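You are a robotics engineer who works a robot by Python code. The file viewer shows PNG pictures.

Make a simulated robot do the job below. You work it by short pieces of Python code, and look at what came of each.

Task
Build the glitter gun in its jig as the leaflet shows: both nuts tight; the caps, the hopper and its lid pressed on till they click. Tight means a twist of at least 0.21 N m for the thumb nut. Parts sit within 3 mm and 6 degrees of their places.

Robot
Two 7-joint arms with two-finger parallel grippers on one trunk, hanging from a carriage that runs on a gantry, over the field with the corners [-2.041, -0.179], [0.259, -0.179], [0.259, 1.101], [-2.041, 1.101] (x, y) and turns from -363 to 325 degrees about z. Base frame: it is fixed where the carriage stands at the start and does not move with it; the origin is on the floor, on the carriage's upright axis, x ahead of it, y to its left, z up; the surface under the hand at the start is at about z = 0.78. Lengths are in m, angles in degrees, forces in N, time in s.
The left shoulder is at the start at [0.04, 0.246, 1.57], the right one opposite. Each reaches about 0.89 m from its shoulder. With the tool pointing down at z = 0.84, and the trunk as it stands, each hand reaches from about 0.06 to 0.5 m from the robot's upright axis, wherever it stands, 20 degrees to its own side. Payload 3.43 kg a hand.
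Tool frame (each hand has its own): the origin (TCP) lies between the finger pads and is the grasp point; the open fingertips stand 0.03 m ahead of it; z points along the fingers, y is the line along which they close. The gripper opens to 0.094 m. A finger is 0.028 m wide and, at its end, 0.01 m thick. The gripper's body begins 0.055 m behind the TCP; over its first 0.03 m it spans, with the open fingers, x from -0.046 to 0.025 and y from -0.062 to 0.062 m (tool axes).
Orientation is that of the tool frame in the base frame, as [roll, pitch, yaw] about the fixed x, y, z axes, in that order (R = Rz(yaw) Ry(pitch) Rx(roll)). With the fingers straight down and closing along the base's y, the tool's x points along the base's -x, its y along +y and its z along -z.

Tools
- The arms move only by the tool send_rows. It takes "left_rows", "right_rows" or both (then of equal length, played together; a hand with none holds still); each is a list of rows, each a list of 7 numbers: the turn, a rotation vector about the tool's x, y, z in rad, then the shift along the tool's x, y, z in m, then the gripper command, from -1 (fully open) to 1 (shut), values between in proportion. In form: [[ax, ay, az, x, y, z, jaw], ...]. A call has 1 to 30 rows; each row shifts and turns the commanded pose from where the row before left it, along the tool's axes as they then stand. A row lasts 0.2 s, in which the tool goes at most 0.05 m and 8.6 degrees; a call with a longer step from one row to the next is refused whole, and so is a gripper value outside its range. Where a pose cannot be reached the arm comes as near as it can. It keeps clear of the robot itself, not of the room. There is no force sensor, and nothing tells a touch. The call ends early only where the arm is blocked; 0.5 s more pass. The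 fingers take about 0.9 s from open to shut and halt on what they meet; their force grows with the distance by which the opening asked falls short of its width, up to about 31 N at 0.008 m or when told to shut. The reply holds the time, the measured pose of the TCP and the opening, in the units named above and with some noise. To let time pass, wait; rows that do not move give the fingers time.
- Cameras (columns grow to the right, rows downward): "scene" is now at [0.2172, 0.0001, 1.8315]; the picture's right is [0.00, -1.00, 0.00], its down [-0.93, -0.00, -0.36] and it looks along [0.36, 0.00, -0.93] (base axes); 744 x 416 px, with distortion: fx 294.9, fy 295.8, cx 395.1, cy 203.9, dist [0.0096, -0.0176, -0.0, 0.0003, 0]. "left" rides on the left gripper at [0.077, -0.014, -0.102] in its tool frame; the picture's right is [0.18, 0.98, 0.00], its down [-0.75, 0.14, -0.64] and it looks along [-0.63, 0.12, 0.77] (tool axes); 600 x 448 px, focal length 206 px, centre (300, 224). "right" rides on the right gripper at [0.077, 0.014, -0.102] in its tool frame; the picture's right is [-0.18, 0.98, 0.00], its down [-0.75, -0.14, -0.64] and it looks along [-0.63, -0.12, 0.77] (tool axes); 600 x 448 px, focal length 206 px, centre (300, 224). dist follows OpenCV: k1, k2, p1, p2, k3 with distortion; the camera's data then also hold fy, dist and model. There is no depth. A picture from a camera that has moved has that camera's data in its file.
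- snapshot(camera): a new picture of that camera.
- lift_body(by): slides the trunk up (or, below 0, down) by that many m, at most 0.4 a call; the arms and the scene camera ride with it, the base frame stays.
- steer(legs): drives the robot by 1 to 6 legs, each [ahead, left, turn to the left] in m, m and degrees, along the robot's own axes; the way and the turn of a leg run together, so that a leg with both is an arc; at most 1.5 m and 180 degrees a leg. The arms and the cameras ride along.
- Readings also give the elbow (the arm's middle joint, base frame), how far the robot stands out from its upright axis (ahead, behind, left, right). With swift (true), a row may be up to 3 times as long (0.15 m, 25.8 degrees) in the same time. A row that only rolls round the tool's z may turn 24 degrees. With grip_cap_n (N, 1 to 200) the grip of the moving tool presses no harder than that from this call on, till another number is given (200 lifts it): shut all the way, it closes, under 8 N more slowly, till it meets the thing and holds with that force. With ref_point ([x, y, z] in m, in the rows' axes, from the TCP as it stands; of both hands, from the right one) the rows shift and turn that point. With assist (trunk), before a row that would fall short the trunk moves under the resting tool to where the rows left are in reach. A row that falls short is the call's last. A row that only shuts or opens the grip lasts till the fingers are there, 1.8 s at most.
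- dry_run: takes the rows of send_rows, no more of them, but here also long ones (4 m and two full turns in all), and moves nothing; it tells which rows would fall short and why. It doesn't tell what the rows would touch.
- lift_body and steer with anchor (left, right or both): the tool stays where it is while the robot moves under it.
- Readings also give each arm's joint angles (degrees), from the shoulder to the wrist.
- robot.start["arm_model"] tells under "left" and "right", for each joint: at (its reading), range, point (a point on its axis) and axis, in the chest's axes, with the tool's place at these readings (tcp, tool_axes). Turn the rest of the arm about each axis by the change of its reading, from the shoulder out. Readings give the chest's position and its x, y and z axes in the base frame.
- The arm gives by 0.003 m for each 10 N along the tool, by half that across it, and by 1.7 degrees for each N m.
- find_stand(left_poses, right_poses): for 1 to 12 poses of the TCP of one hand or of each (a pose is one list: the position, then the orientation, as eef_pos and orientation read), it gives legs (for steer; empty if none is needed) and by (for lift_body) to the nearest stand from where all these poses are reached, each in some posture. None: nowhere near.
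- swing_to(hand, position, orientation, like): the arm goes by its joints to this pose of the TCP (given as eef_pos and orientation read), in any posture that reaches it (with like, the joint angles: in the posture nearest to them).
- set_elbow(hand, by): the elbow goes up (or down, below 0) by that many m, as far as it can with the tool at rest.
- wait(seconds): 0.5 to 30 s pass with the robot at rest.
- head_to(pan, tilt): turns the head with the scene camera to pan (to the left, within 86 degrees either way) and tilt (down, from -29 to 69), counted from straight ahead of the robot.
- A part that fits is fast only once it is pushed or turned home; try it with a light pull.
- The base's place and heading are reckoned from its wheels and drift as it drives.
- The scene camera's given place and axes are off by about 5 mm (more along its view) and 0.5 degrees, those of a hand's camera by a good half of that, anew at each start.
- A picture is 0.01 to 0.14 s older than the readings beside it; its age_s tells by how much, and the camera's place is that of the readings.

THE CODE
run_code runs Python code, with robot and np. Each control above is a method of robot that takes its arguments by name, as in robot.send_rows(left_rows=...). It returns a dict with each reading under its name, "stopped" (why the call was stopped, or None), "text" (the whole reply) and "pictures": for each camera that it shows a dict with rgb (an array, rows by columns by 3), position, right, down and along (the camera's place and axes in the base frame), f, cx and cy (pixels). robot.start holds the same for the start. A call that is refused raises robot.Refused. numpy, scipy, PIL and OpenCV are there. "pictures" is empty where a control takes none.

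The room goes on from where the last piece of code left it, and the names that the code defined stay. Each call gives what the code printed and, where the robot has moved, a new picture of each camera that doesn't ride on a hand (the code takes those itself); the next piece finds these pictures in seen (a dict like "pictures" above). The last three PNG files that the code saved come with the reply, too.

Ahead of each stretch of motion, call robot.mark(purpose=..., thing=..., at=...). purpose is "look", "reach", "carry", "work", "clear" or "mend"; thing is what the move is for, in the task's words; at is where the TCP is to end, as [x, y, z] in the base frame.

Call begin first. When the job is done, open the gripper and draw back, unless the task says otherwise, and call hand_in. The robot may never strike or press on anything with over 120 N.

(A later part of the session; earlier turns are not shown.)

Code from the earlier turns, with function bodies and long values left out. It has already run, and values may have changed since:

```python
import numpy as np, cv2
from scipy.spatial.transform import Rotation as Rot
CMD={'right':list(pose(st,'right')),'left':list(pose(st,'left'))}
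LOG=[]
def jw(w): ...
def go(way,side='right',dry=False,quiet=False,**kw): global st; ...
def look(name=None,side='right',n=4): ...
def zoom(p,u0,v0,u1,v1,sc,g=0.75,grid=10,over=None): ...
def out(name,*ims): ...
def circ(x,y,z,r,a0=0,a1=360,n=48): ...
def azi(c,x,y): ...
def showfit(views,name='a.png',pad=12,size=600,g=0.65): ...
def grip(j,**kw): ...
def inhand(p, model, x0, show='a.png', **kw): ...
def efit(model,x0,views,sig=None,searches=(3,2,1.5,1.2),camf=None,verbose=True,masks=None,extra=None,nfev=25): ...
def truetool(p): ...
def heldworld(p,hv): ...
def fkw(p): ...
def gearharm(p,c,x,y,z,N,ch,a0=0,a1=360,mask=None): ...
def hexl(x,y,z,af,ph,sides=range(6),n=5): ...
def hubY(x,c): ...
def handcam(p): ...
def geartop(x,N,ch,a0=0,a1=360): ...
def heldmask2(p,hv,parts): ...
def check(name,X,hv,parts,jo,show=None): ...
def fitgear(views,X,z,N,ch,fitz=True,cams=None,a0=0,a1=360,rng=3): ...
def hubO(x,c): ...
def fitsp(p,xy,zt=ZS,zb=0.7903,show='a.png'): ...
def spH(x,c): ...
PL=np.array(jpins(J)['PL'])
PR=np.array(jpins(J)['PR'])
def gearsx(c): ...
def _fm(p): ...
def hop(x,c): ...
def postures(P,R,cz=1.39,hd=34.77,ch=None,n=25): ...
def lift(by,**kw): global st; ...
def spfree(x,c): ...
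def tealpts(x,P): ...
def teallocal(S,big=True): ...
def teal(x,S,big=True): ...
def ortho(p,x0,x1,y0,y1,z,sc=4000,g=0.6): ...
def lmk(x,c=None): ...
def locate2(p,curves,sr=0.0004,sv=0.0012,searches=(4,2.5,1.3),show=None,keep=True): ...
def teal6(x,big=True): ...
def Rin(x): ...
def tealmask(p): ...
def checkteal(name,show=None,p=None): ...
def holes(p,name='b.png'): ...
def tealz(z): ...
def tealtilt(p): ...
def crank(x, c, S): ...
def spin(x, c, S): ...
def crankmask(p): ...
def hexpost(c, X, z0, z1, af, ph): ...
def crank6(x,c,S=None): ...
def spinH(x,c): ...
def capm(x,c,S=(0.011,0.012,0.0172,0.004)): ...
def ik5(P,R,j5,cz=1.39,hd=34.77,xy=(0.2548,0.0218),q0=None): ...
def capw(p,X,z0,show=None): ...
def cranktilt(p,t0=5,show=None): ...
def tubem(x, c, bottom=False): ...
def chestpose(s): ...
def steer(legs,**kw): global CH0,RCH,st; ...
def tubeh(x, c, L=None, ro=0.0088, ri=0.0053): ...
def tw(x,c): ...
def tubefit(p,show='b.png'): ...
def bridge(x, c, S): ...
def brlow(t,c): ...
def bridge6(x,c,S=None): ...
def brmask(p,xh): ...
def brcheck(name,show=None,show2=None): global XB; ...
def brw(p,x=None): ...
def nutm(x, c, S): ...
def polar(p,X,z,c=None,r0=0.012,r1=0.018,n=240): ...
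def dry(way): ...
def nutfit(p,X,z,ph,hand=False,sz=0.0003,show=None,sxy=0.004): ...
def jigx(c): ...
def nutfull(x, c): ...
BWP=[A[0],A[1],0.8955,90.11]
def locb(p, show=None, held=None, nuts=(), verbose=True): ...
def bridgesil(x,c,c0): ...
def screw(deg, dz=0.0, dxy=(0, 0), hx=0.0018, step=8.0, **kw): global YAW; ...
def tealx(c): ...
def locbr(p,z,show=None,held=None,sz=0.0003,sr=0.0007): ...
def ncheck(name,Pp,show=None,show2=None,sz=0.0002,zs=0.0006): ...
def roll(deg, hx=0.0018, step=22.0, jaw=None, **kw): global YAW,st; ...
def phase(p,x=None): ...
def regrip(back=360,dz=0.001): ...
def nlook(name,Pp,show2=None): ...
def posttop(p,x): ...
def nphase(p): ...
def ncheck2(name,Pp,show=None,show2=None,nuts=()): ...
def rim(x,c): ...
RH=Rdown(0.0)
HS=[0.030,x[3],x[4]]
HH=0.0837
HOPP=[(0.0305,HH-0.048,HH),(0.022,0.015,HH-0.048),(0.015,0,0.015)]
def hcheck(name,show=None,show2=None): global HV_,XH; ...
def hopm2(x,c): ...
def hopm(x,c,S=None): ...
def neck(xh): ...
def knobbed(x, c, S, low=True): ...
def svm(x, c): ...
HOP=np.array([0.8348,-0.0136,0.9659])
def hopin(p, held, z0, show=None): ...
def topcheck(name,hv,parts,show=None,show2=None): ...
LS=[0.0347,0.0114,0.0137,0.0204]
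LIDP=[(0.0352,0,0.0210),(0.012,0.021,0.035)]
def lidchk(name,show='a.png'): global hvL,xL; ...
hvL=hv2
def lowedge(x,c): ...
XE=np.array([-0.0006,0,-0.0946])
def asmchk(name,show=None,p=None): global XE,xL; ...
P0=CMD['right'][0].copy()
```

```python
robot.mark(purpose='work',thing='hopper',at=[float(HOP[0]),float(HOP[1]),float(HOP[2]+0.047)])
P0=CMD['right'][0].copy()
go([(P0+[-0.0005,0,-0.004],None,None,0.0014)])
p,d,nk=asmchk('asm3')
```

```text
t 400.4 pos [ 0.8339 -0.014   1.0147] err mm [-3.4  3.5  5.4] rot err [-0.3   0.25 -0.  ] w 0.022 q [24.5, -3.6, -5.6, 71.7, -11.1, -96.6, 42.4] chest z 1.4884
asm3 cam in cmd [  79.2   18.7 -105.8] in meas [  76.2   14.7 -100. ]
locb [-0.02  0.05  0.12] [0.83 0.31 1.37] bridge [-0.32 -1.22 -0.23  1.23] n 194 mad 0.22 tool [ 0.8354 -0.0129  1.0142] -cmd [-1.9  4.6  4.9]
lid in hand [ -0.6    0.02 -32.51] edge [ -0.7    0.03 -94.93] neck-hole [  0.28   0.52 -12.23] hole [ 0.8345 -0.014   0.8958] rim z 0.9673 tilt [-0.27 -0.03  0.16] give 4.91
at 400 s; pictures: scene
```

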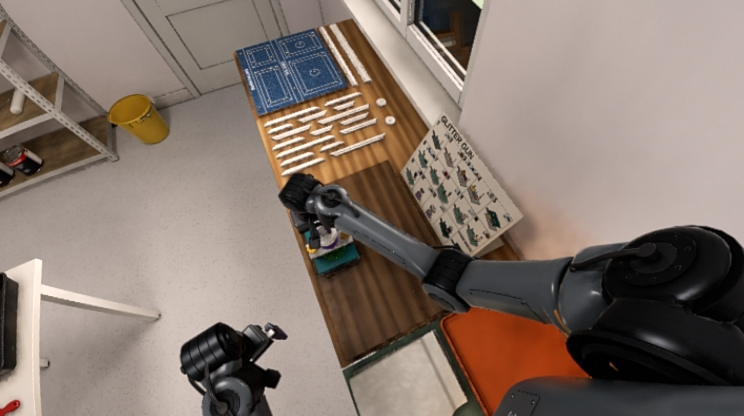

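```python
P0=CMD['right'][0].copy()
go([(P0+[-0.0009,-0.0003,-0.005],None,None,0.0017)])
p,d,nk=asmchk('asm4')
```

```text
t 401.1 pos [ 0.8336 -0.0134  1.0129] err mm [-2.8  4.4  8.6] rot err [-0.1   0.35  0.1 ] w 0.022 q [24.4, -3.7, -5.3, 71.6, -11.1, -96.4, 42.2] chest z 1.4885
asm4 cam in cmd [  77.4   17.4 -109.6] in meas [  75.2   13.  -100.5]
locb [-0.02  0.05  0.1 ] [0.73 1.17 1.46] bridge [-0.31 -1.22 -0.25  1.02] n 194 mad 0.21 tool [ 0.836  -0.0132  1.013 ] -cmd [-0.4  4.6  8.7]
lid in hand [ -0.62   0.02 -32.58] edge [ -0.79   0.05 -95.  ] neck-hole [  0.52   0.67 -13.52] hole [ 0.8345 -0.014   0.8958] rim z 0.966 tilt [-0.07  0.09  0.18] give 8.69
at 401 s; pictures: scene
```

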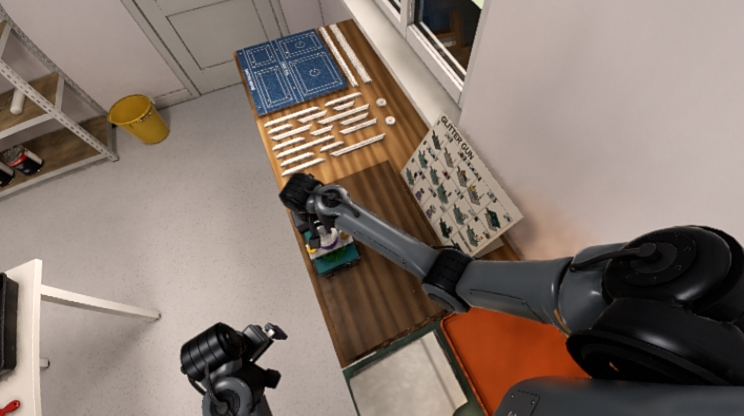

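```python
P0=CMD['right'][0].copy(); print(P0)
Pn=np.array([0.8378,-0.0177,1.0100])
go([(Pn,None,1.0,0.003)],grip_cap_n=1.3)
go([(Pn,None,1.0)]*3)
p,d,nk=asmchk('asm5')
```

```text
[ 0.83642674 -0.01776646  1.00426427]
t 402.1 pos [ 0.8345 -0.0159  1.0124] err mm [-3.3  1.8  2.4] rot err [-0.    0.25  0.1 ] w 0.0236 q [24.2, -3.7, -5.2, 71.9, -11.1, -96.5, 42.1] chest z 1.4882
t 402.8 pos [ 0.8345 -0.0161  1.0124] err mm [-3.3  1.6  2.4] rot err [0.1  0.35 0.1 ] w 0.0236 q [24.2, -3.7, -5.2, 72.0, -11.1, -96.4, 42.1] chest z 1.4883
asm5 cam in cmd [  80.9   17.3 -104.6] in meas [  78.2   16.  -101.7]
locb [-0.02  0.05  0.12] [ 2.79 -0.25  0.19] bridge [-0.27 -1.25 -0.3   0.56] n 191 mad 0.21 tool [ 0.8358 -0.0144  1.0122] -cmd [-2.   3.3  2.2]
lid in hand [ -0.7    0.07 -32.23] edge [ -0.8    0.04 -94.65] neck-hole [  0.1   -0.11 -13.9 ] hole [ 0.8345 -0.014   0.8958] rim z 0.9656 tilt [0.1  0.17 0.15] give 2.24
at 403 s; pictures: scene
```

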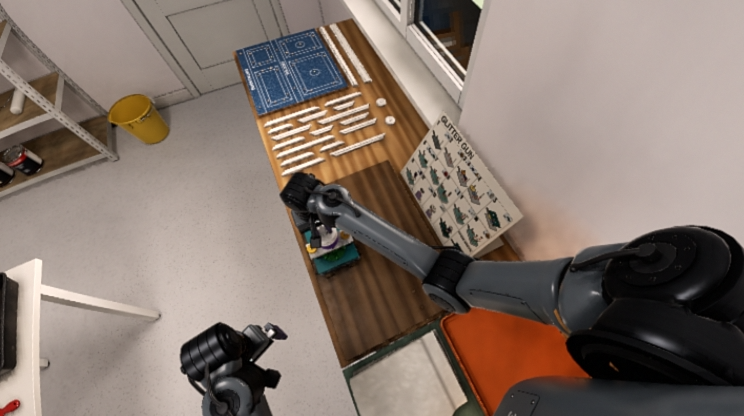

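```python
go([(Pn+[0,0.0003,0.005],None,1.0,0.00125)])
xL=xL+[0,0,-0.002]
p,d,nk=asmchk('asm6','a.png')
```

```text
t 404.1 pos [ 0.8349 -0.0148  1.0176] err mm [-2.9  2.6  2.6] rot err [-0.    0.35  0.1 ] w 0.0236 q [24.2, -3.8, -5.1, 72.7, -11.1, -97.2, 42.0] chest z 1.4883
asm6 cam in cmd [  80.    17.2 -105. ] in meas [  77.7   14.8 -101.9]
locb [0.   0.04 0.13] [ 1.11  0.09 -0.42] bridge [-0.35 -1.46 -0.35  0.48] n 196 mad 0.26 tool [ 0.8353 -0.014   1.0172] -cmd [-2.5  3.4  2.2]
lid in hand [ -0.67   0.02 -32.29] edge [ -0.78  -0.04 -94.71] neck-hole [ 0.05  0.37 -8.95] hole [ 0.8344 -0.0142  0.8958] rim z 0.9706 tilt [0.08 0.01 0.08] give 2.24
at 404 s; pictures: scene, a.png
```

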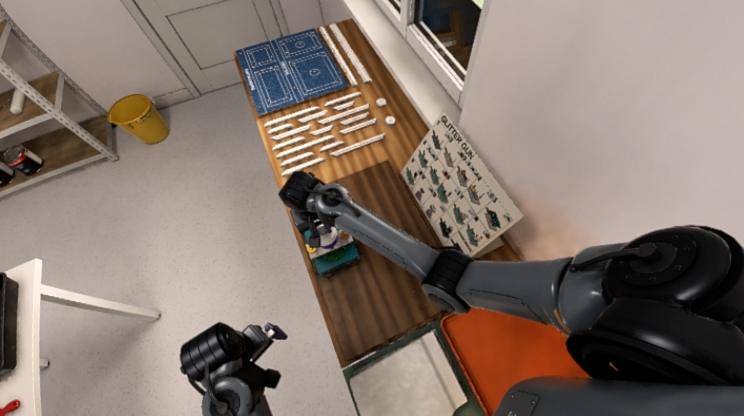

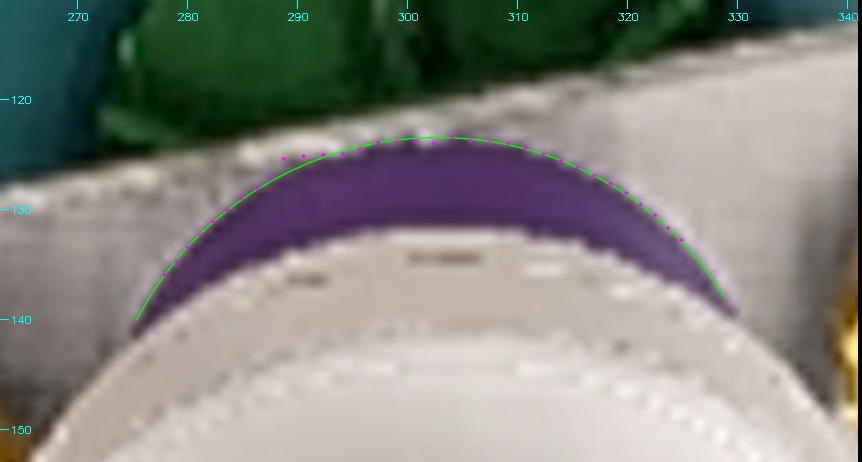

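```python
def edgeworld(l,zed=0.9659-0.048):
    hole=np.array([BWP[0]+l['br'][0],BWP[1]+l['br'][1]])
    m=_fm(l).copy()
    if l['name'].startswith(('lid','asm')): m|=heldmask2(l,hvL,LIDP)
    x=efit(lowedge,[HOP[0],HOP[1],zed],[l],masks=[m],searches=(3,2,1.3),sig=[.003,.003,.00005],verbose=False)
    return (x[:2]-hole)*1e3,(x[:2]-HOP[:2])*1e3,efit.n,efit.mad
seenn=set()
for l in LOG[-50:]:
    if 'br' in l and l['name'] in('w8','w9','w10','w11','x0','x4','x5','x6','sv_after','lid_chk','lid_chk2','lid_chk3','lid_in1','lid_in2','lid_in3','asm3','asm4','asm5'):
        a,b,n,mad=edgeworld(l); P,R=truetool(l)
        print(l['name'].ljust(9),'edge-hole',np.round(a,2),'edge-HOP',np.round(b,2),n,round(mad,2),'tool',np.round(P,4),'tilt',np.round(np.degrees(Rot.from_matrix(R@RH.T).as_rotvec()),2),'cmd',np.round(l['cmd'][0],4),'w',l['w'])
```

```text
w8        edge-hole [ 0.64 -0.31] edge-HOP [ 0.08 -0.74] 38 0.1 tool [ 0.8349 -0.0144  0.9722] tilt [0.28 0.18 0.19] cmd [ 0.8377 -0.0185  0.9697] w 0.0596
w9        edge-hole [0.3  0.16] edge-HOP [-0.12  0.02] 40 0.16 tool [ 0.8351 -0.0135  0.9713] tilt [0.13 0.32 0.2 ] cmd [ 0.8377 -0.0185  0.9637] w 0.0596
w10       edge-hole [0.35 0.24] edge-HOP [-0.18  0.11] 40 0.12 tool [ 0.8351 -0.0134  0.9712] tilt [0.04 0.27 0.18] cmd [ 0.8377 -0.0185  0.9597] w 0.0596
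w11       edge-hole [0.29 0.09] edge-HOP [-0.31 -0.11] 40 0.14 tool [ 0.8348 -0.0138  0.978 ] tilt [0.04 0.21 0.16] cmd [ 0.8377 -0.0185  0.9773] w 0.0598
x0        edge-hole [0.43 0.18] edge-HOP [ 0.04 -0.02] 38 0.07 tool [ 0.835  -0.0131  1.0116] tilt [0.09 0.23 0.14] cmd [ 0.8377 -0.0185  1.0073] w 0.0724
x4        edge-hole [ 0.38 -0.19] edge-HOP [-0.26 -0.5 ] 39 0.11 tool [ 0.8343 -0.016   1.0076] tilt [0.08 0.22 0.05] cmd [ 0.8372 -0.0185  1.0055] w 0.0115
x5        edge-hole [0.46 0.03] edge-HOP [-0.04 -0.23] 39 0.1 tool [ 0.8345 -0.0129  1.0042] tilt [0.11 0.32 0.14] cmd [ 0.8372 -0.0166  1.0023] w 0.0115
x6        edge-hole [0.36 0.02] edge-HOP [-0.18 -0.38] 40 0.11 tool [ 0.834  -0.0137  0.9956] tilt [0.11 0.24 0.11] cmd [ 0.8371 -0.0176  0.9926] w 0.0115
sv_after  edge-hole [0.4  0.01] edge-HOP [ 0.06 -0.12] 39 0.1 tool [ 0.8348 -0.0135  1.0343] tilt [0.12 0.27 0.18] cmd [ 0.8371 -0.0176  1.0326] w 0.0305
lid_chk   edge-hole [ 0.36 -0.01] edge-HOP [-0.04 -0.32] 40 0.15 tool [ 0.8367 -0.0124  1.033 ] tilt [0.14 0.51 0.08] cmd [ 0.8383 -0.0176  1.0307] w 0.0225
lid_chk2  edge-hole [0.49 0.  ] edge-HOP [ 0.04 -0.36] 35 0.11 tool [ 0.8344 -0.015   1.022 ] tilt [0.22 0.47 0.03] cmd [ 0.8375 -0.0191  1.0195] w 0.0225
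lid_chk3  edge-hole [0.36 0.1 ] edge-HOP [-0.21 -0.18] 35 0.16 tool [ 0.8351 -0.0137  1.0204] tilt [0.16 0.33 0.08] cmd [ 0.8385 -0.0185  1.0175] w 0.0225
lid_in1   edge-hole [0.44 0.13] edge-HOP [ 0.08 -0.17] 34 0.2 tool [ 0.8364 -0.0139  1.0143] tilt [0.1  0.37 0.06] cmd [ 0.8388 -0.0185  1.0085] w 0.0225
lid_in2   edge-hole [1.04 0.47] edge-HOP [0.63 0.16] 32 0.08 tool [ 0.8372 -0.0135  1.0127] tilt [0.07 0.57 0.18] cmd [ 0.8385 -0.0185  1.0035] w 0.0225
lid_in3   edge-hole [1.35 0.4 ] edge-HOP [ 1.05 -0.05] 33 0.12 tool [ 0.838  -0.0139  1.0128] tilt [0.16 0.74 0.17] cmd [ 0.8381 -0.0185  0.9995] w 0.0225
asm3      edge-hole [0.6  0.63] edge-HOP [0.26 0.27] 33 0.14 tool [ 0.8354 -0.0129  1.0142] tilt [-0.27 -0.03  0.16] cmd [ 0.8373 -0.0175  1.0093] w 0.022
asm4      edge-hole [0.64 0.69] edge-HOP [0.3  0.33] 33 0.1 tool [ 0.836  -0.0132  1.013 ] tilt [-0.07  0.09  0.18] cmd [ 0.8364 -0.0178  1.0043] w 0.022
asm5      edge-hole [ 0.18 -0.16] edge-HOP [-0.11 -0.55] 33 0.08 tool [ 0.8358 -0.0144  1.0122] tilt [0.1  0.17 0.15] cmd [ 0.8378 -0.0177  1.01  ] w 0.0236
at 404 s; pictures: none, as the robot has not moved
```

```python
robot.mark(purpose='mend',thing='hopper',at=[float(HOP[0]),float(HOP[1]),float(HOP[2]+0.046)])
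P0=CMD['right'][0].copy(); print(P0)
RL=Rot.from_rotvec(np.radians([0.0,-0.35,0])).as_matrix()@RH
go([(P0+[0,0,0.002],None,1.0,0.002),(np.array([0.8379,-0.0177,1.029]),RL,1.0,0.004),(np.array([0.8379,-0.0179,1.025]),RL,1.0,0.002)],grip_cap_n=200)
def asm2(name,show=None):
    p,d,nk=asmchk(name,show)
    hole=np.array([BWP[0]+p['br'][0],BWP[1]+p['br'][1]]); ax=hole+[0.00038,0.00005]
    e=(heldworld(p,XE)[:2]-ax)*1e3; t=(heldworld(p,xL)[:2]-ax)*1e3
    print('off the axis mm: lower edge',np.round(e,2),'lid top',np.round(t,2),'cmd',np.round(p['cmd'][0],4))
    return p,e,t
p,e,t=asm2('asm7')
```

```text
[ 0.8378 -0.0174  1.015 ]
t 406.1 pos [ 0.8346 -0.0141  1.0284] err mm [-3.3  3.8  3.4] rot err [-0.1   0.35  0.1 ] w 0.0223 q [24.4, -4.1, -4.9, 74.1, -11.0, -98.8, 41.9] chest z 1.4883
asm7 cam in cmd [  81.2   18.  -104.5] in meas [  78.5   14.2 -100.6]
locb [-0.01  0.05  0.11] [2.75 0.59 1.16] bridge [-0.29 -1.26 -0.26  1.01] n 200 mad 0.23 tool [ 0.8357 -0.0133  1.0282] -cmd [-2.2  4.6  3.2]
lid in hand [ -0.62  -0.01 -32.48] edge [ -0.71   0.01 -94.9 ] neck-hole [0.32 0.81 1.86] hole [ 0.8345 -0.014   0.8958] rim z 0.9814 tilt [0.06 0.08 0.13] give 3.24
off the axis mm: lower edge [0.02 0.72] lid top [0.2  0.64] cmd [ 0.8379 -0.0179  1.025 ]
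at 406 s; pictures: scene
```

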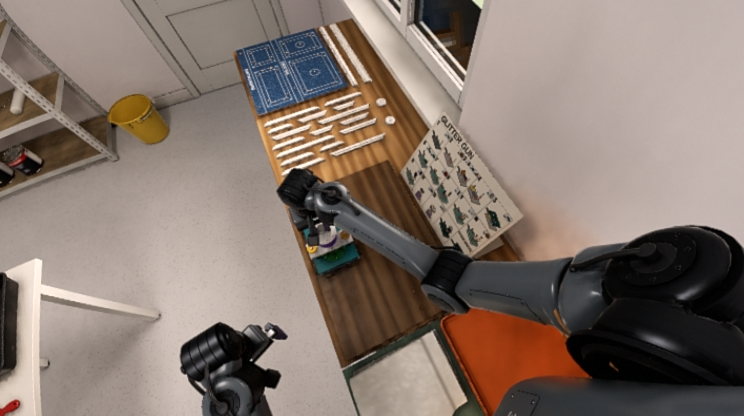

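```python
P0=CMD['right'][0].copy()
go([(P0+[-0.0001,-0.0005,-0.0012],None,None,0.002),(P0+[-0.0001,-0.0005,-0.0130],None,None,0.003)])
p,e,t=asm2('asm8')
```

```text
t 407.5 pos [ 0.8347 -0.0161  1.0151] err mm [-3.1  2.3  3.1] rot err [-0.    0.35  0.1 ] w 0.0223 q [24.1, -3.7, -5.1, 72.4, -10.9, -96.8, 41.8] chest z 1.4883
asm8 cam in cmd [  80.1   17.7 -105.7] in meas [  77.6   15.5 -102.1]
locb [-0.02  0.06  0.13] [1.15 0.36 0.77] bridge [-0.42 -1.05 -0.28  1.28] n 196 mad 0.24 tool [ 0.8353 -0.0143  1.0162] -cmd [-2.5  4.1  4.2]
lid in hand [ -0.64   0.02 -32.48] edge [ -0.71  -0.01 -94.9 ] neck-hole [  0.29  -0.38 -10.21] hole [ 0.8344 -0.0138  0.8958] rim z 0.9693 tilt [ 0.08 -0.03  0.12] give 4.18
off the axis mm: lower edge [-0.09 -0.48] lid top [-0.04 -0.54] cmd [ 0.8378 -0.0184  1.012 ]
at 408 s; pictures: scene
```

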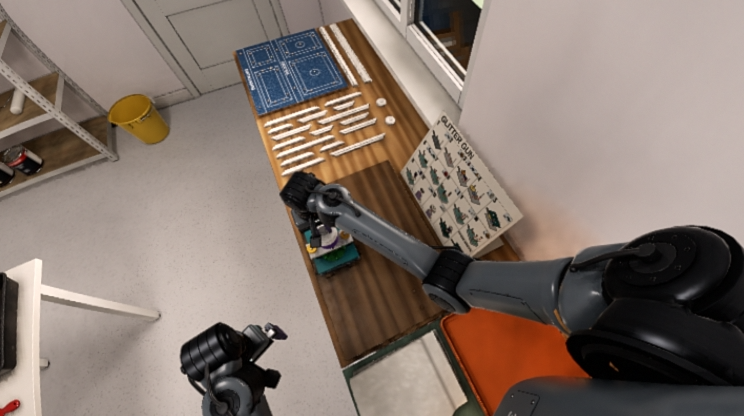

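```python
robot.mark(purpose='work',thing='hopper',at=[float(HOP[0]),float(HOP[1]),float(HOP[2]+0.044)])
P0=CMD['right'][0].copy()
go([(P0+[-0.0002,0.0002,-0.0045],None,1.0,0.0011)],grip_cap_n=1.3)
xL=xL+[0,0,0.001]
p,e,t=asm2('asm9','a.png')
```

```text
t 408.8 pos [ 0.834  -0.0151  1.0131] err mm [-3.6  3.1  5.6] rot err [-0.    0.45  0.1 ] w 0.0235 q [24.2, -3.7, -5.2, 71.9, -10.8, -96.4, 41.9] chest z 1.4883
asm9 cam in cmd [  80.4   17.6 -107.5] in meas [  77.7   14.6 -101.3]
locb [-0.01  0.07  0.1 ] [1.7  0.74 0.4 ] bridge [-0.56 -1.06 -0.29  1.32] n 198 mad 0.24 tool [ 0.8352 -0.0138  1.013 ] -cmd [-2.4  4.4  5.5]
lid in hand [ -0.7    0.04 -32.31] edge [ -0.84  -0.02 -94.73] neck-hole [  0.05   0.12 -13.16] hole [ 0.8342 -0.0138  0.8958] rim z 0.9663 tilt [0.08 0.02 0.14] give 5.55
off the axis mm: lower edge [-0.27  0.04] lid top [-0.11  0.  ] cmd [ 0.8376 -0.0182  1.0075]
at 409 s; pictures: scene, a.png
```

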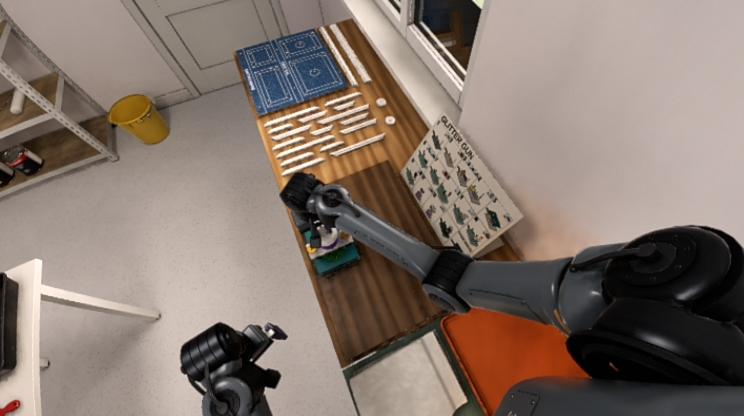

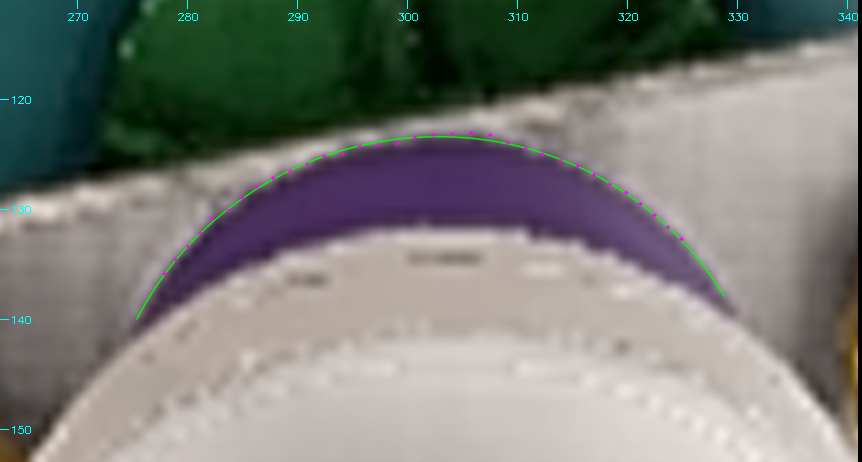

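```python
P0=CMD['right'][0].copy()
go([(P0+[-0.0005,0,-0.0025],None,1.0,0.0009)])
p,e,t=asm2('asm10','a.png')
```

```text
t 409.5 pos [ 0.8342 -0.0149  1.0131] err mm [-2.9  3.3  8.1] rot err [-0.1   0.35 -0.  ] w 0.0236 q [24.2, -3.7, -5.4, 71.8, -10.7, -96.4, 41.9] chest z 1.4884
asm10 cam in cmd [  79.7   18.  -110. ] in meas [  77.5   14.5 -101.4]
locb [-0.01  0.07  0.11] [1.58 0.75 0.42] bridge [-0.43 -1.08 -0.24  1.07] n 198 mad 0.23 tool [ 0.8353 -0.0135  1.0131] -cmd [-1.8  4.7  8.1]
lid in hand [ -0.7   -0.02 -32.29] edge [ -0.85  -0.04 -94.71] neck-hole [  0.07   0.26 -13.08] hole [ 0.8343 -0.0138  0.8958] rim z 0.9664 tilt [ 0.01 -0.    0.13] give 8.12
off the axis mm: lower edge [-0.27  0.21] lid top [-0.12  0.22] cmd [ 0.8371 -0.0182  1.005 ]
at 410 s; pictures: scene, a.png
```

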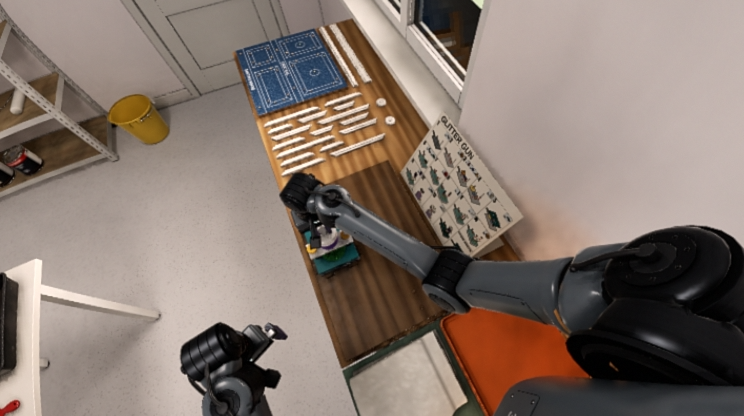

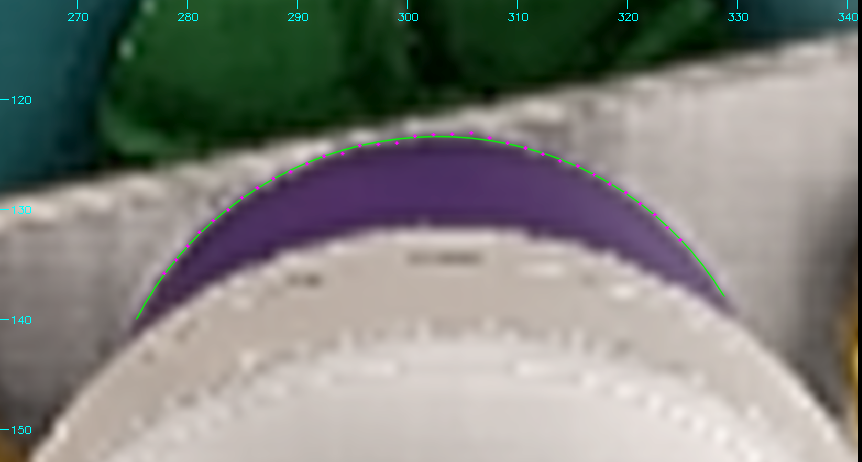

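```python
for l in LOG[-4:]:
    a,b,n,mad=edgeworld(l); P,R=truetool(l)
    print(l['name'].ljust(9),'edge-hole',np.round(a,2),'edge-HOP',np.round(b,2),n,round(mad,2),'tool',np.round(P,4),'tilt',np.round(np.degrees(Rot.from_matrix(R@RH.T).as_rotvec()),2),'cmd',np.round(l['cmd'][0],4),'w',l['w'])
for i in range(3):
    l=look('asm10b',n=8); asmchk('',None,p=l); a,b,n,mad=edgeworld(l); print('edge-hole',np.round(a,2),'edge-HOP',np.round(b,2))
```

```text
asm7      edge-hole [-0.67 -2.82] edge-HOP [-0.99 -3.22] 25 0.64 tool [ 0.8357 -0.0133  1.0282] tilt [0.06 0.08 0.13] cmd [ 0.8379 -0.0179  1.025 ] w 0.0223
asm8      edge-hole [ 1.03 -0.55] edge-HOP [ 0.59 -0.74] 32 0.22 tool [ 0.8353 -0.0143  1.0162] tilt [ 0.08 -0.03  0.12] cmd [ 0.8378 -0.0184  1.012 ] w 0.0223
asm9      edge-hole [0.2  0.07] edge-HOP [-0.38 -0.13] 33 0.12 tool [ 0.8352 -0.0138  1.013 ] tilt [0.08 0.02 0.14] cmd [ 0.8376 -0.0182  1.0075] w 0.0235
asm10     edge-hole [0.22 0.24] edge-HOP [-0.23  0.02] 33 0.09 tool [ 0.8353 -0.0135  1.0131] tilt [ 0.01 -0.    0.13] cmd [ 0.8371 -0.0182  1.005 ] w 0.0236
asm10b cam in cmd [  79.7   18.  -110. ] in meas [  77.5   14.5 -101.4]
locb [-0.02  0.06  0.11] [1.52 0.81 0.61] bridge [-0.44 -1.06 -0.25  1.24] n 192 mad 0.24 tool [ 0.8353 -0.0135  1.0133] -cmd [-1.8  4.7  8.3]
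lid in hand [ -0.7   -0.02 -32.29] edge [ -0.85  -0.04 -94.71] neck-hole [  0.06   0.27 -12.87] hole [ 0.8343 -0.0138  0.8958] rim z 0.9666 tilt [ 0.01 -0.01  0.13] give 8.32
edge-hole [0.25 0.24] edge-HOP [-0.21  0.04]
asm10b cam in cmd [  79.7   18.  -110. ] in meas [  77.5   14.5 -101.4]
locb [-0.02  0.06  0.11] [1.52 0.81 0.6 ] bridge [-0.44 -1.06 -0.25  1.23] n 192 mad 0.24 tool [ 0.8353 -0.0135  1.0133] -cmd [-1.8  4.7  8.3]
lid in hand [ -0.7   -0.02 -32.3 ] edge [ -0.85  -0.04 -94.71] neck-hole [  0.06   0.26 -12.88] hole [ 0.8343 -0.0138  0.8958] rim z 0.9666 tilt [ 0.01 -0.01  0.13] give 8.31
edge-hole [0.25 0.24] edge-HOP [-0.21  0.04]
asm10b cam in cmd [  79.7   18.  -110. ] in meas [  77.5   14.5 -101.4]
locb [-0.02  0.06  0.11] [1.52 0.81 0.61] bridge [-0.44 -1.06 -0.25  1.24] n 192 mad 0.24 tool [ 0.8353 -0.0135  1.0133] -cmd [-1.8  4.7  8.3]
lid in hand [ -0.7   -0.02 -32.29] edge [ -0.85  -0.03 -94.71] neck-hole [  0.06   0.27 -12.88] hole [ 0.8343 -0.0138  0.8958] rim z 0.9666 tilt [ 0.01 -0.01  0.13] give 8.32
edge-hole [0.25 0.24] edge-HOP [-0.21  0.05]
at 410 s; pictures: none, as the robot has not moved
```

```python
P0=CMD['right'][0].copy()
go([(np.array([0.8378,-0.0179,1.0100]),None,1.0,0.0017),(np.array([0.8378,-0.0177,1.0145]),None,1.0,0.0012)])
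xL=xL+[0,0,-0.002]
p,e,t=asm2('asm11','a.png')
```

```text
t 411.4 pos [ 0.8347 -0.0146  1.016 ] err mm [-3.1  3.1  1.5] rot err [-0.1   0.45  0.1 ] w 0.0236 q [24.4, -3.9, -5.3, 72.4, -10.7, -97.2, 41.8] chest z 1.4883
asm11 cam in cmd [  79.9   18.4 -104.9] in meas [  77.6   15.3 -102.8]
locb [-0.02  0.05  0.11] [1.4  0.52 1.16] bridge [-0.38 -1.1  -0.28  1.23] n 197 mad 0.23 tool [ 0.8356 -0.0129  1.0181] -cmd [-2.2  4.8  3.6]
lid in hand [ -0.7   -0.01 -32.26] edge [ -0.83  -0.22 -94.68] neck-hole [ 0.09  0.74 -8.03] hole [ 0.8344 -0.0138  0.8958] rim z 0.9715 tilt [0.02 0.09 0.13] give 3.63
off the axis mm: lower edge [-0.2   0.74] lid top [0.04 0.92] cmd [ 0.8378 -0.0177  1.0145]
at 411 s; pictures: scene, a.png
```

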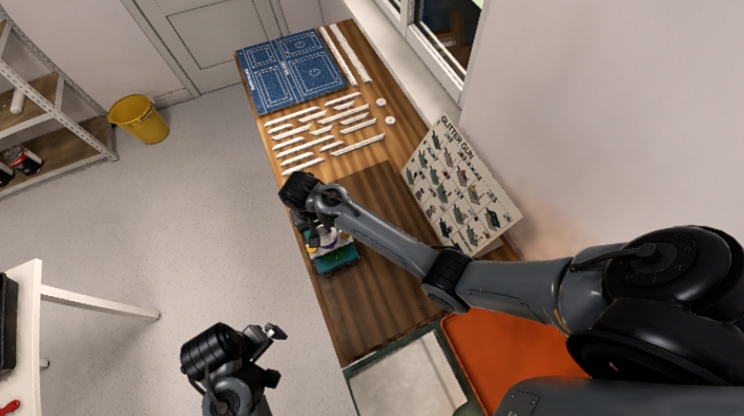

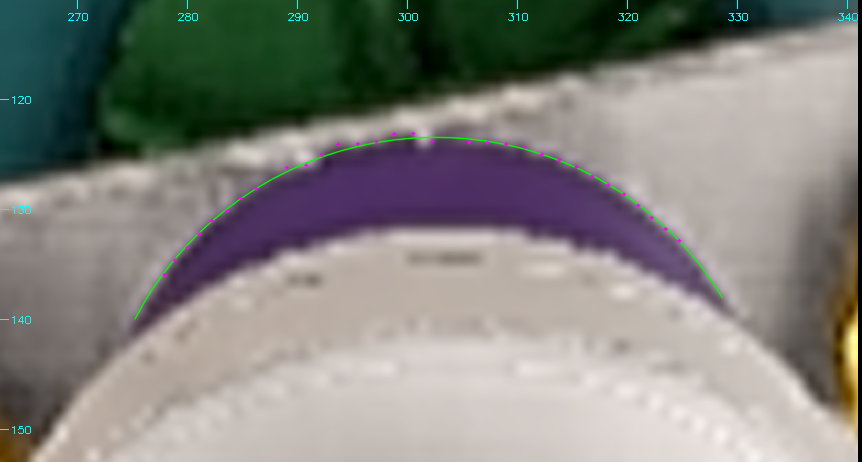

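```python
rows_=[]
for l in LOG:
    if 'meas' in l and l['meas'][0][2]<0.828:
        try: P=truetool(l)[0]
        except Exception as e: P=np.zeros(3)
        print(l['name'],'meas z',round(l['meas'][0][2],4),'true',round(P[2],4),'cmd',round(l['cmd'][0][2],4),'xy',np.round(l['meas'][0][:2],3),'w',l['w'])
la=[l for l in LOG if l['name']=='asm10'][0]; lb=[l for l in LOG if l['name']=='asm7'][0]
out('a.png',zoom(la,262,158,342,228,10,0.7),zoom(lb,262,158,342,228,10,0.7))
```

```text
g0 meas z 0.823 true 0.8219 cmd 0.8233 xy [ 0.625 -0.095] w 0.0405
g1 meas z 0.823 true 0.8215 cmd 0.8233 xy [ 0.625 -0.095] w 0.0202
d2 meas z 0.8239 true 0.8229 cmd 0.8248 xy [0.67  0.036] w 0.0381
d3 meas z 0.8239 true 0.8225 cmd 0.8248 xy [0.67  0.037] w 0.0206
e2 meas z 0.8243 true 0.8236 cmd 0.8249 xy [0.536 0.019] w 0.0377
e3 meas z 0.8242 true 0.824 cmd 0.8249 xy [0.536 0.019] w 0.0207
k3 meas z 0.821 true 0.8205 cmd 0.8221 xy [ 0.586 -0.353] w 0.0303
k4 meas z 0.8211 true 0.8211 cmd 0.8221 xy [ 0.586 -0.353] w 0.0165
p2 meas z 0.8231 true 0.8228 cmd 0.8249 xy [ 0.634 -0.149] w 0.0359
p3 meas z 0.8232 true 0.823 cmd 0.8249 xy [ 0.634 -0.148] w 0.0209
q2 meas z 0.8231 true 0.8221 cmd 0.8244 xy [ 0.641 -0.208] w 0.0317
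q3 meas z 0.8236 true 0.8227 cmd 0.8244 xy [ 0.643 -0.208] w 0.0208
t2 meas z 0.8243 true 0.8233 cmd 0.8222 xy [ 1.002 -0.299] w 0.0663
t3 meas z 0.8233 true 0.8215 cmd 0.8207 xy [ 1.004 -0.299] w 0.0471
u2 meas z 0.8239 true 0.8241 cmd 0.821 xy [ 0.715 -0.205] w 0.0439
u3 meas z 0.8242 true 0.824 cmd 0.821 xy [ 0.714 -0.206] w 0.0283
v2 meas z 0.8234 true 0.8235 cmd 0.8195 xy [ 0.572 -0.222] w 0.0436
v3 meas z 0.8238 true 0.8237 cmd 0.8195 xy [ 0.572 -0.224] w 0.0285
x3 meas z 0.8279 true 0.8269 cmd 0.825 xy [ 0.879 -0.293] w 0.0115
at 411 s; pictures: a.png
```

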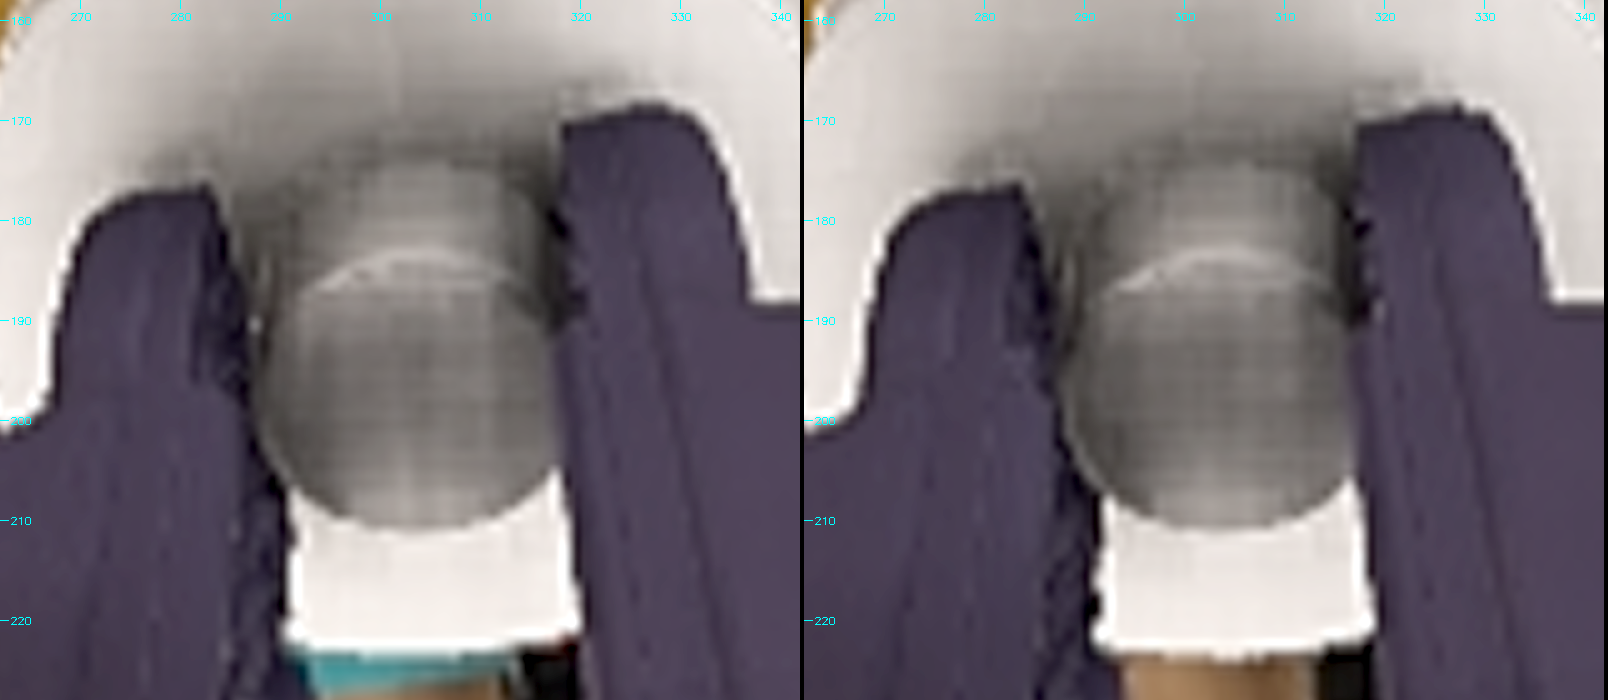

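```python
robot.mark(purpose='mend',thing='hopper',at=[float(HOP[0]),float(HOP[1]),float(HOP[2]+0.046)])
P0=CMD['right'][0].copy(); print(P0)
go([(P0+[0,-0.0003,0.002],None,1.0,0.002),(np.array([0.8379,-0.0181,1.031]),None,1.0,0.004),(np.array([0.8379,-0.0181,1.025]),None,1.0,0.003)],grip_cap_n=200)
p,e,t=asm2('asm12')
```

```text
[ 0.8378 -0.0177  1.0145]
t 413.5 pos [ 0.836  -0.0146  1.0291] err mm [-1.9  3.5  4.1] rot err [-0.1   0.45  0.1 ] w 0.0222 q [24.5, -4.1, -5.0, 73.9, -10.6, -98.9, 41.5] chest z 1.4883
asm12 cam in cmd [  78.8   18.1 -105.7] in meas [  77.7   14.6 -101. ]
locb [-0.03  0.06  0.13] [0.58 1.16 0.76] bridge [-0.33 -1.14 -0.38  1.2 ] n 198 mad 0.24 tool [ 0.8359 -0.0131  1.029 ] -cmd [-2.  5.  4.]
lid in hand [ -0.63  -0.04 -32.56] edge [ -0.7   -0.15 -94.98] neck-hole [0.47 0.43 2.57] hole [ 0.8344 -0.0139  0.8958] rim z 0.9821 tilt [-0.06  0.12  0.09] give 4.02
off the axis mm: lower edge [0.18 0.45] lid top [0.38 0.62] cmd [ 0.8379 -0.0181  1.025 ]
at 413 s; pictures: scene
```

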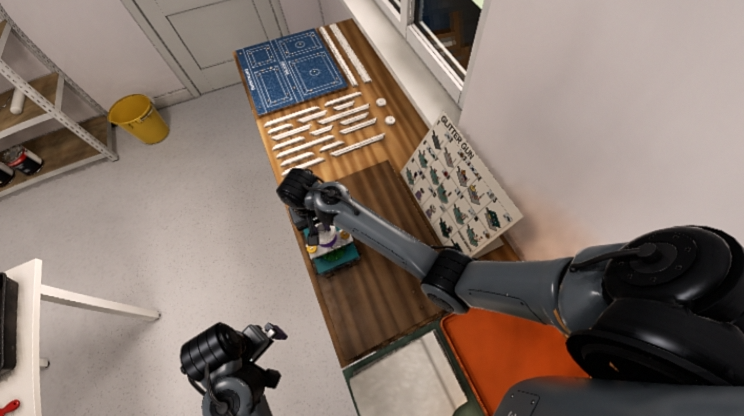

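```python
P0=CMD['right'][0].copy()
go([(P0+[-0.0002,-0.0002,-0.002],None,None,0.002),(P0+[-0.0002,-0.0002,-0.0142],None,None,0.0025)])
p,e,t=asm2('asm13')
grip(jw(0.030))
p,e,t=asm2('asm14','a.png')
```

```text
t 415.4 pos [ 0.834  -0.0137  1.0141] err mm [-3.7  4.6  3.3] rot err [-0.1   0.45 -0.  ] w 0.0222 q [24.3, -3.8, -5.4, 72.0, -10.4, -96.7, 41.6] chest z 1.4883
asm13 cam in cmd [  80.2   18.7 -105.9] in meas [  77.3   13.9 -102. ]
locb [-0.01  0.05  0.11] [1.77 0.15 0.31] bridge [-0.43 -1.26 -0.29  1.05] n 196 mad 0.21 tool [ 0.8355 -0.0135  1.0146] -cmd [-2.2  4.8  3.8]
lid in hand [ -0.62  -0.01 -32.58] edge [ -0.66  -0.15 -95.  ] neck-hole [  0.29   0.35 -11.91] hole [ 0.8343 -0.014   0.8958] rim z 0.9676 tilt [0.04 0.09 0.09] give 3.77
off the axis mm: lower edge [-0.02  0.32] lid top [0.12 0.41] cmd [ 0.8377 -0.0183  1.0108]
t 416.1 pos [ 0.8341 -0.0138  1.0138] err mm [-3.6  4.5  3. ] rot err [-0.1   0.45 -0.  ] w 0.0302 q [24.3, -3.7, -5.4, 72.0, -10.4, -96.7, 41.6] chest z 1.4883
asm14 cam in cmd [  80.2   18.6 -105.6] in meas [  77.4   13.9 -102. ]
locb [-0.02  0.04  0.12] [1.8  0.19 0.45] bridge [-0.41 -1.2  -0.32  1.22] n 194 mad 0.22 tool [ 0.8356 -0.0136  1.0144] -cmd [-2.1  4.7  3.6]
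lid in hand [ -0.74   0.01 -32.5 ] edge [ -0.82  -0.11 -94.92] neck-hole [  0.2    0.3  -11.96] hole [ 0.8344 -0.0139  0.8958] rim z 0.9675 tilt [0.05 0.08 0.1 ] give 3.63
off the axis mm: lower edge [-0.1   0.26] lid top [0.06 0.33] cmd [ 0.8377 -0.0183  1.0108]
at 416 s; pictures: scene, a.png
```

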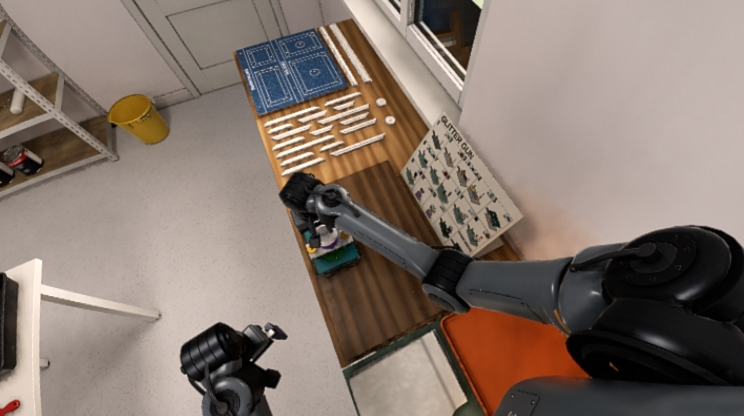

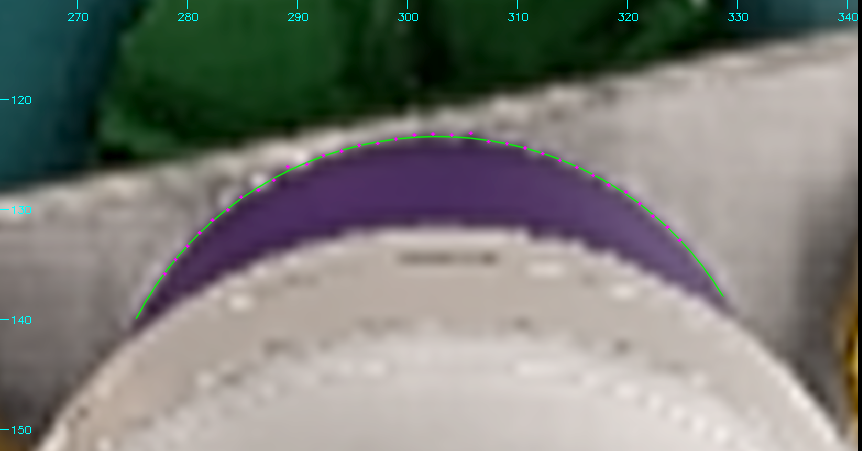

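```python
robot.mark(purpose='work',thing='hopper',at=[float(HOP[0]),float(HOP[1]),float(HOP[2]+0.044)])
P0=CMD['right'][0].copy()
go([(P0+[-0.0002,-0.0001,-0.004],None,None,0.0014)])
xL=xL+[0,0,0.001]
p,e,t=asm2('asm15','a.png'); print(edgeworld(p)[:2])
```

```text
t 417.0 pos [ 0.8343 -0.0144  1.013 ] err mm [-3.2  4.   6.2] rot err [-0.    0.45  0.1 ] w 0.0302 q [24.2, -3.7, -5.4, 71.9, -10.4, -96.4, 41.6] chest z 1.4884
asm15 cam in cmd [  80.2   19.8 -107.5] in meas [  77.8   15.9 -100.7]
locb [-0.01  0.05  0.1 ] [ 1.75 -1.14  0.82] bridge [-0.39 -1.3  -0.29  0.91] n 183 mad 0.2 tool [ 0.8353 -0.0136  1.0128] -cmd [-2.2  4.8  6. ]
lid in hand [ -0.47   0.01 -32.06] edge [ -0.62  -0.12 -94.47] neck-hole [  0.23   0.53 -13.2 ] hole [ 0.8344 -0.014   0.8958] rim z 0.9663 tilt [0.11 0.02 0.17] give 5.96
off the axis mm: lower edge [-0.09  0.45] lid top [0.1  0.46] cmd [ 0.8375 -0.0184  1.0068]
(array([0.39405574, 0.48230419]), array([-0.0235716,  0.0424094]))
at 417 s; pictures: scene, a.png
```

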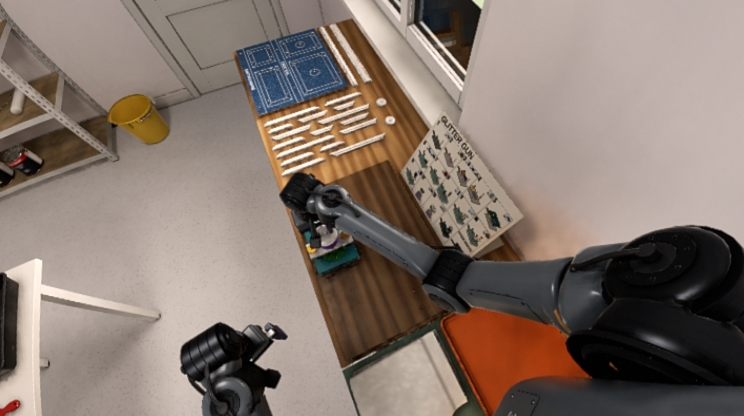

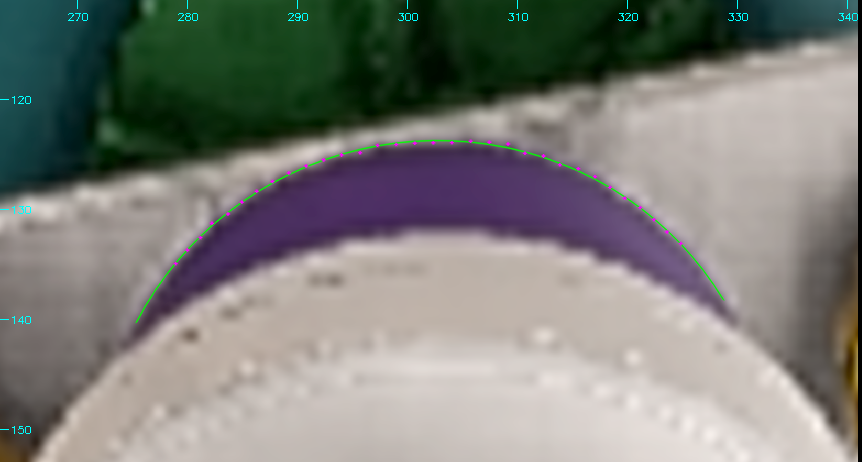

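```python
P0=CMD['right'][0].copy()
go([(P0+[-0.0008,-0.0002,-0.004],None,None,0.0014)])
p,e,t=asm2('asm16','a.png'); print(edgeworld(p)[:2])
```

```text
t 417.9 pos [ 0.8343 -0.0144  1.0129] err mm [-2.4  4.2 10.1] rot err [-0.    0.35  0.1 ] w 0.0302 q [24.1, -3.7, -5.4, 72.0, -10.4, -96.3, 41.6] chest z 1.4884
asm16 cam in cmd [  79.5   20.  -111.3] in meas [  77.8   15.9 -100.7]
locb [-0.02  0.05  0.1 ] [ 1.63 -1.17  0.66] bridge [-0.43 -1.24 -0.26  0.81] n 192 mad 0.19 tool [ 0.8352 -0.0136  1.0125] -cmd [-1.5  5.   9.7]
lid in hand [ -0.47  -0.01 -31.96] edge [ -0.63  -0.23 -94.38] neck-hole [  0.28   0.42 -13.4 ] hole [ 0.8343 -0.014   0.8958] rim z 0.9661 tilt [ 0.14 -0.03  0.19] give 9.66
off the axis mm: lower edge [-0.08  0.34] lid top [0.04 0.41] cmd [ 0.8367 -0.0186  1.0028]
(array([0.34317995, 0.37876745]), array([-0.11857286,  0.00227207]))
at 418 s; pictures: scene, a.png
```

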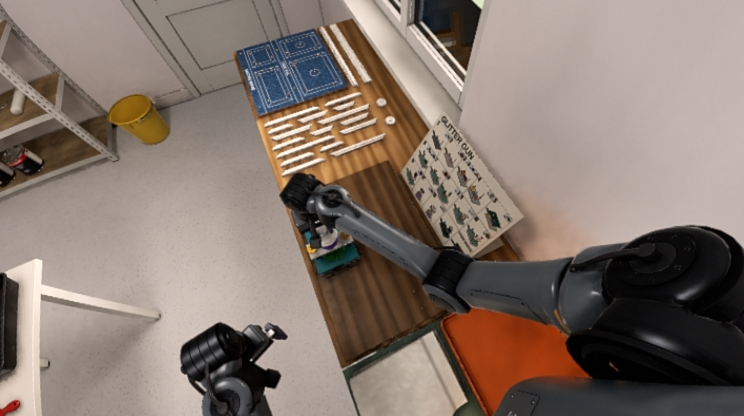

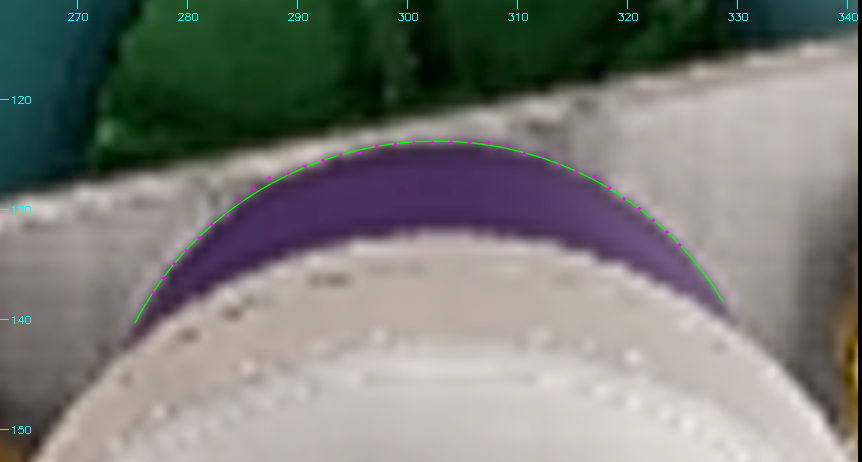

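```python
P0=CMD['right'][0].copy()
go([(P0+[-0.0007,-0.0001,-0.0036],None,None,0.0012)])
p,e,t=asm2('asm17'); print(edgeworld(p)[:2])
def L_(n): return [l for l in LOG if l['name']==n][-1]
out('a.png',*[zoom(L_(n),265,88,340,135,5,0.6) for n in('lid_in1','asm10','asm14','asm15')])
out('b.png',*[zoom(L_(n),265,88,340,135,5,0.6) for n in('asm16','asm17','lid_in3','asm4')])
```

```text
t 418.9 pos [ 0.8343 -0.0142  1.0128] err mm [-1.7  4.5 13.6] rot err [-0.1   0.35  0.1 ] w 0.0302 q [24.1, -3.7, -5.6, 72.0, -10.3, -96.3, 41.6] chest z 1.4896
asm17 cam in cmd [  78.8   20.3 -114.7] in meas [  77.8   15.8 -100.6]
locb [-0.01  0.05  0.1 ] [ 1.6  -1.09  0.73] bridge [-0.43 -1.2  -0.24  0.72] n 191 mad 0.19 tool [ 0.8353 -0.0134  1.0124] -cmd [-0.7  5.3 13.2]
lid in hand [ -0.45  -0.01 -31.97] edge [ -0.63  -0.21 -94.39] neck-hole [  0.38   0.45 -13.47] hole [ 0.8343 -0.0139  0.8958] rim z 0.966 tilt [ 0.08 -0.07  0.18] give 13.2
off the axis mm: lower edge [0.01 0.41] lid top [0.12 0.52] cmd [ 0.836  -0.0187  0.9992]
(array([0.40734937, 0.44984805]), array([-0.05318037,  0.11367645]))
at 419 s; pictures: scene, a.png, b.png
```

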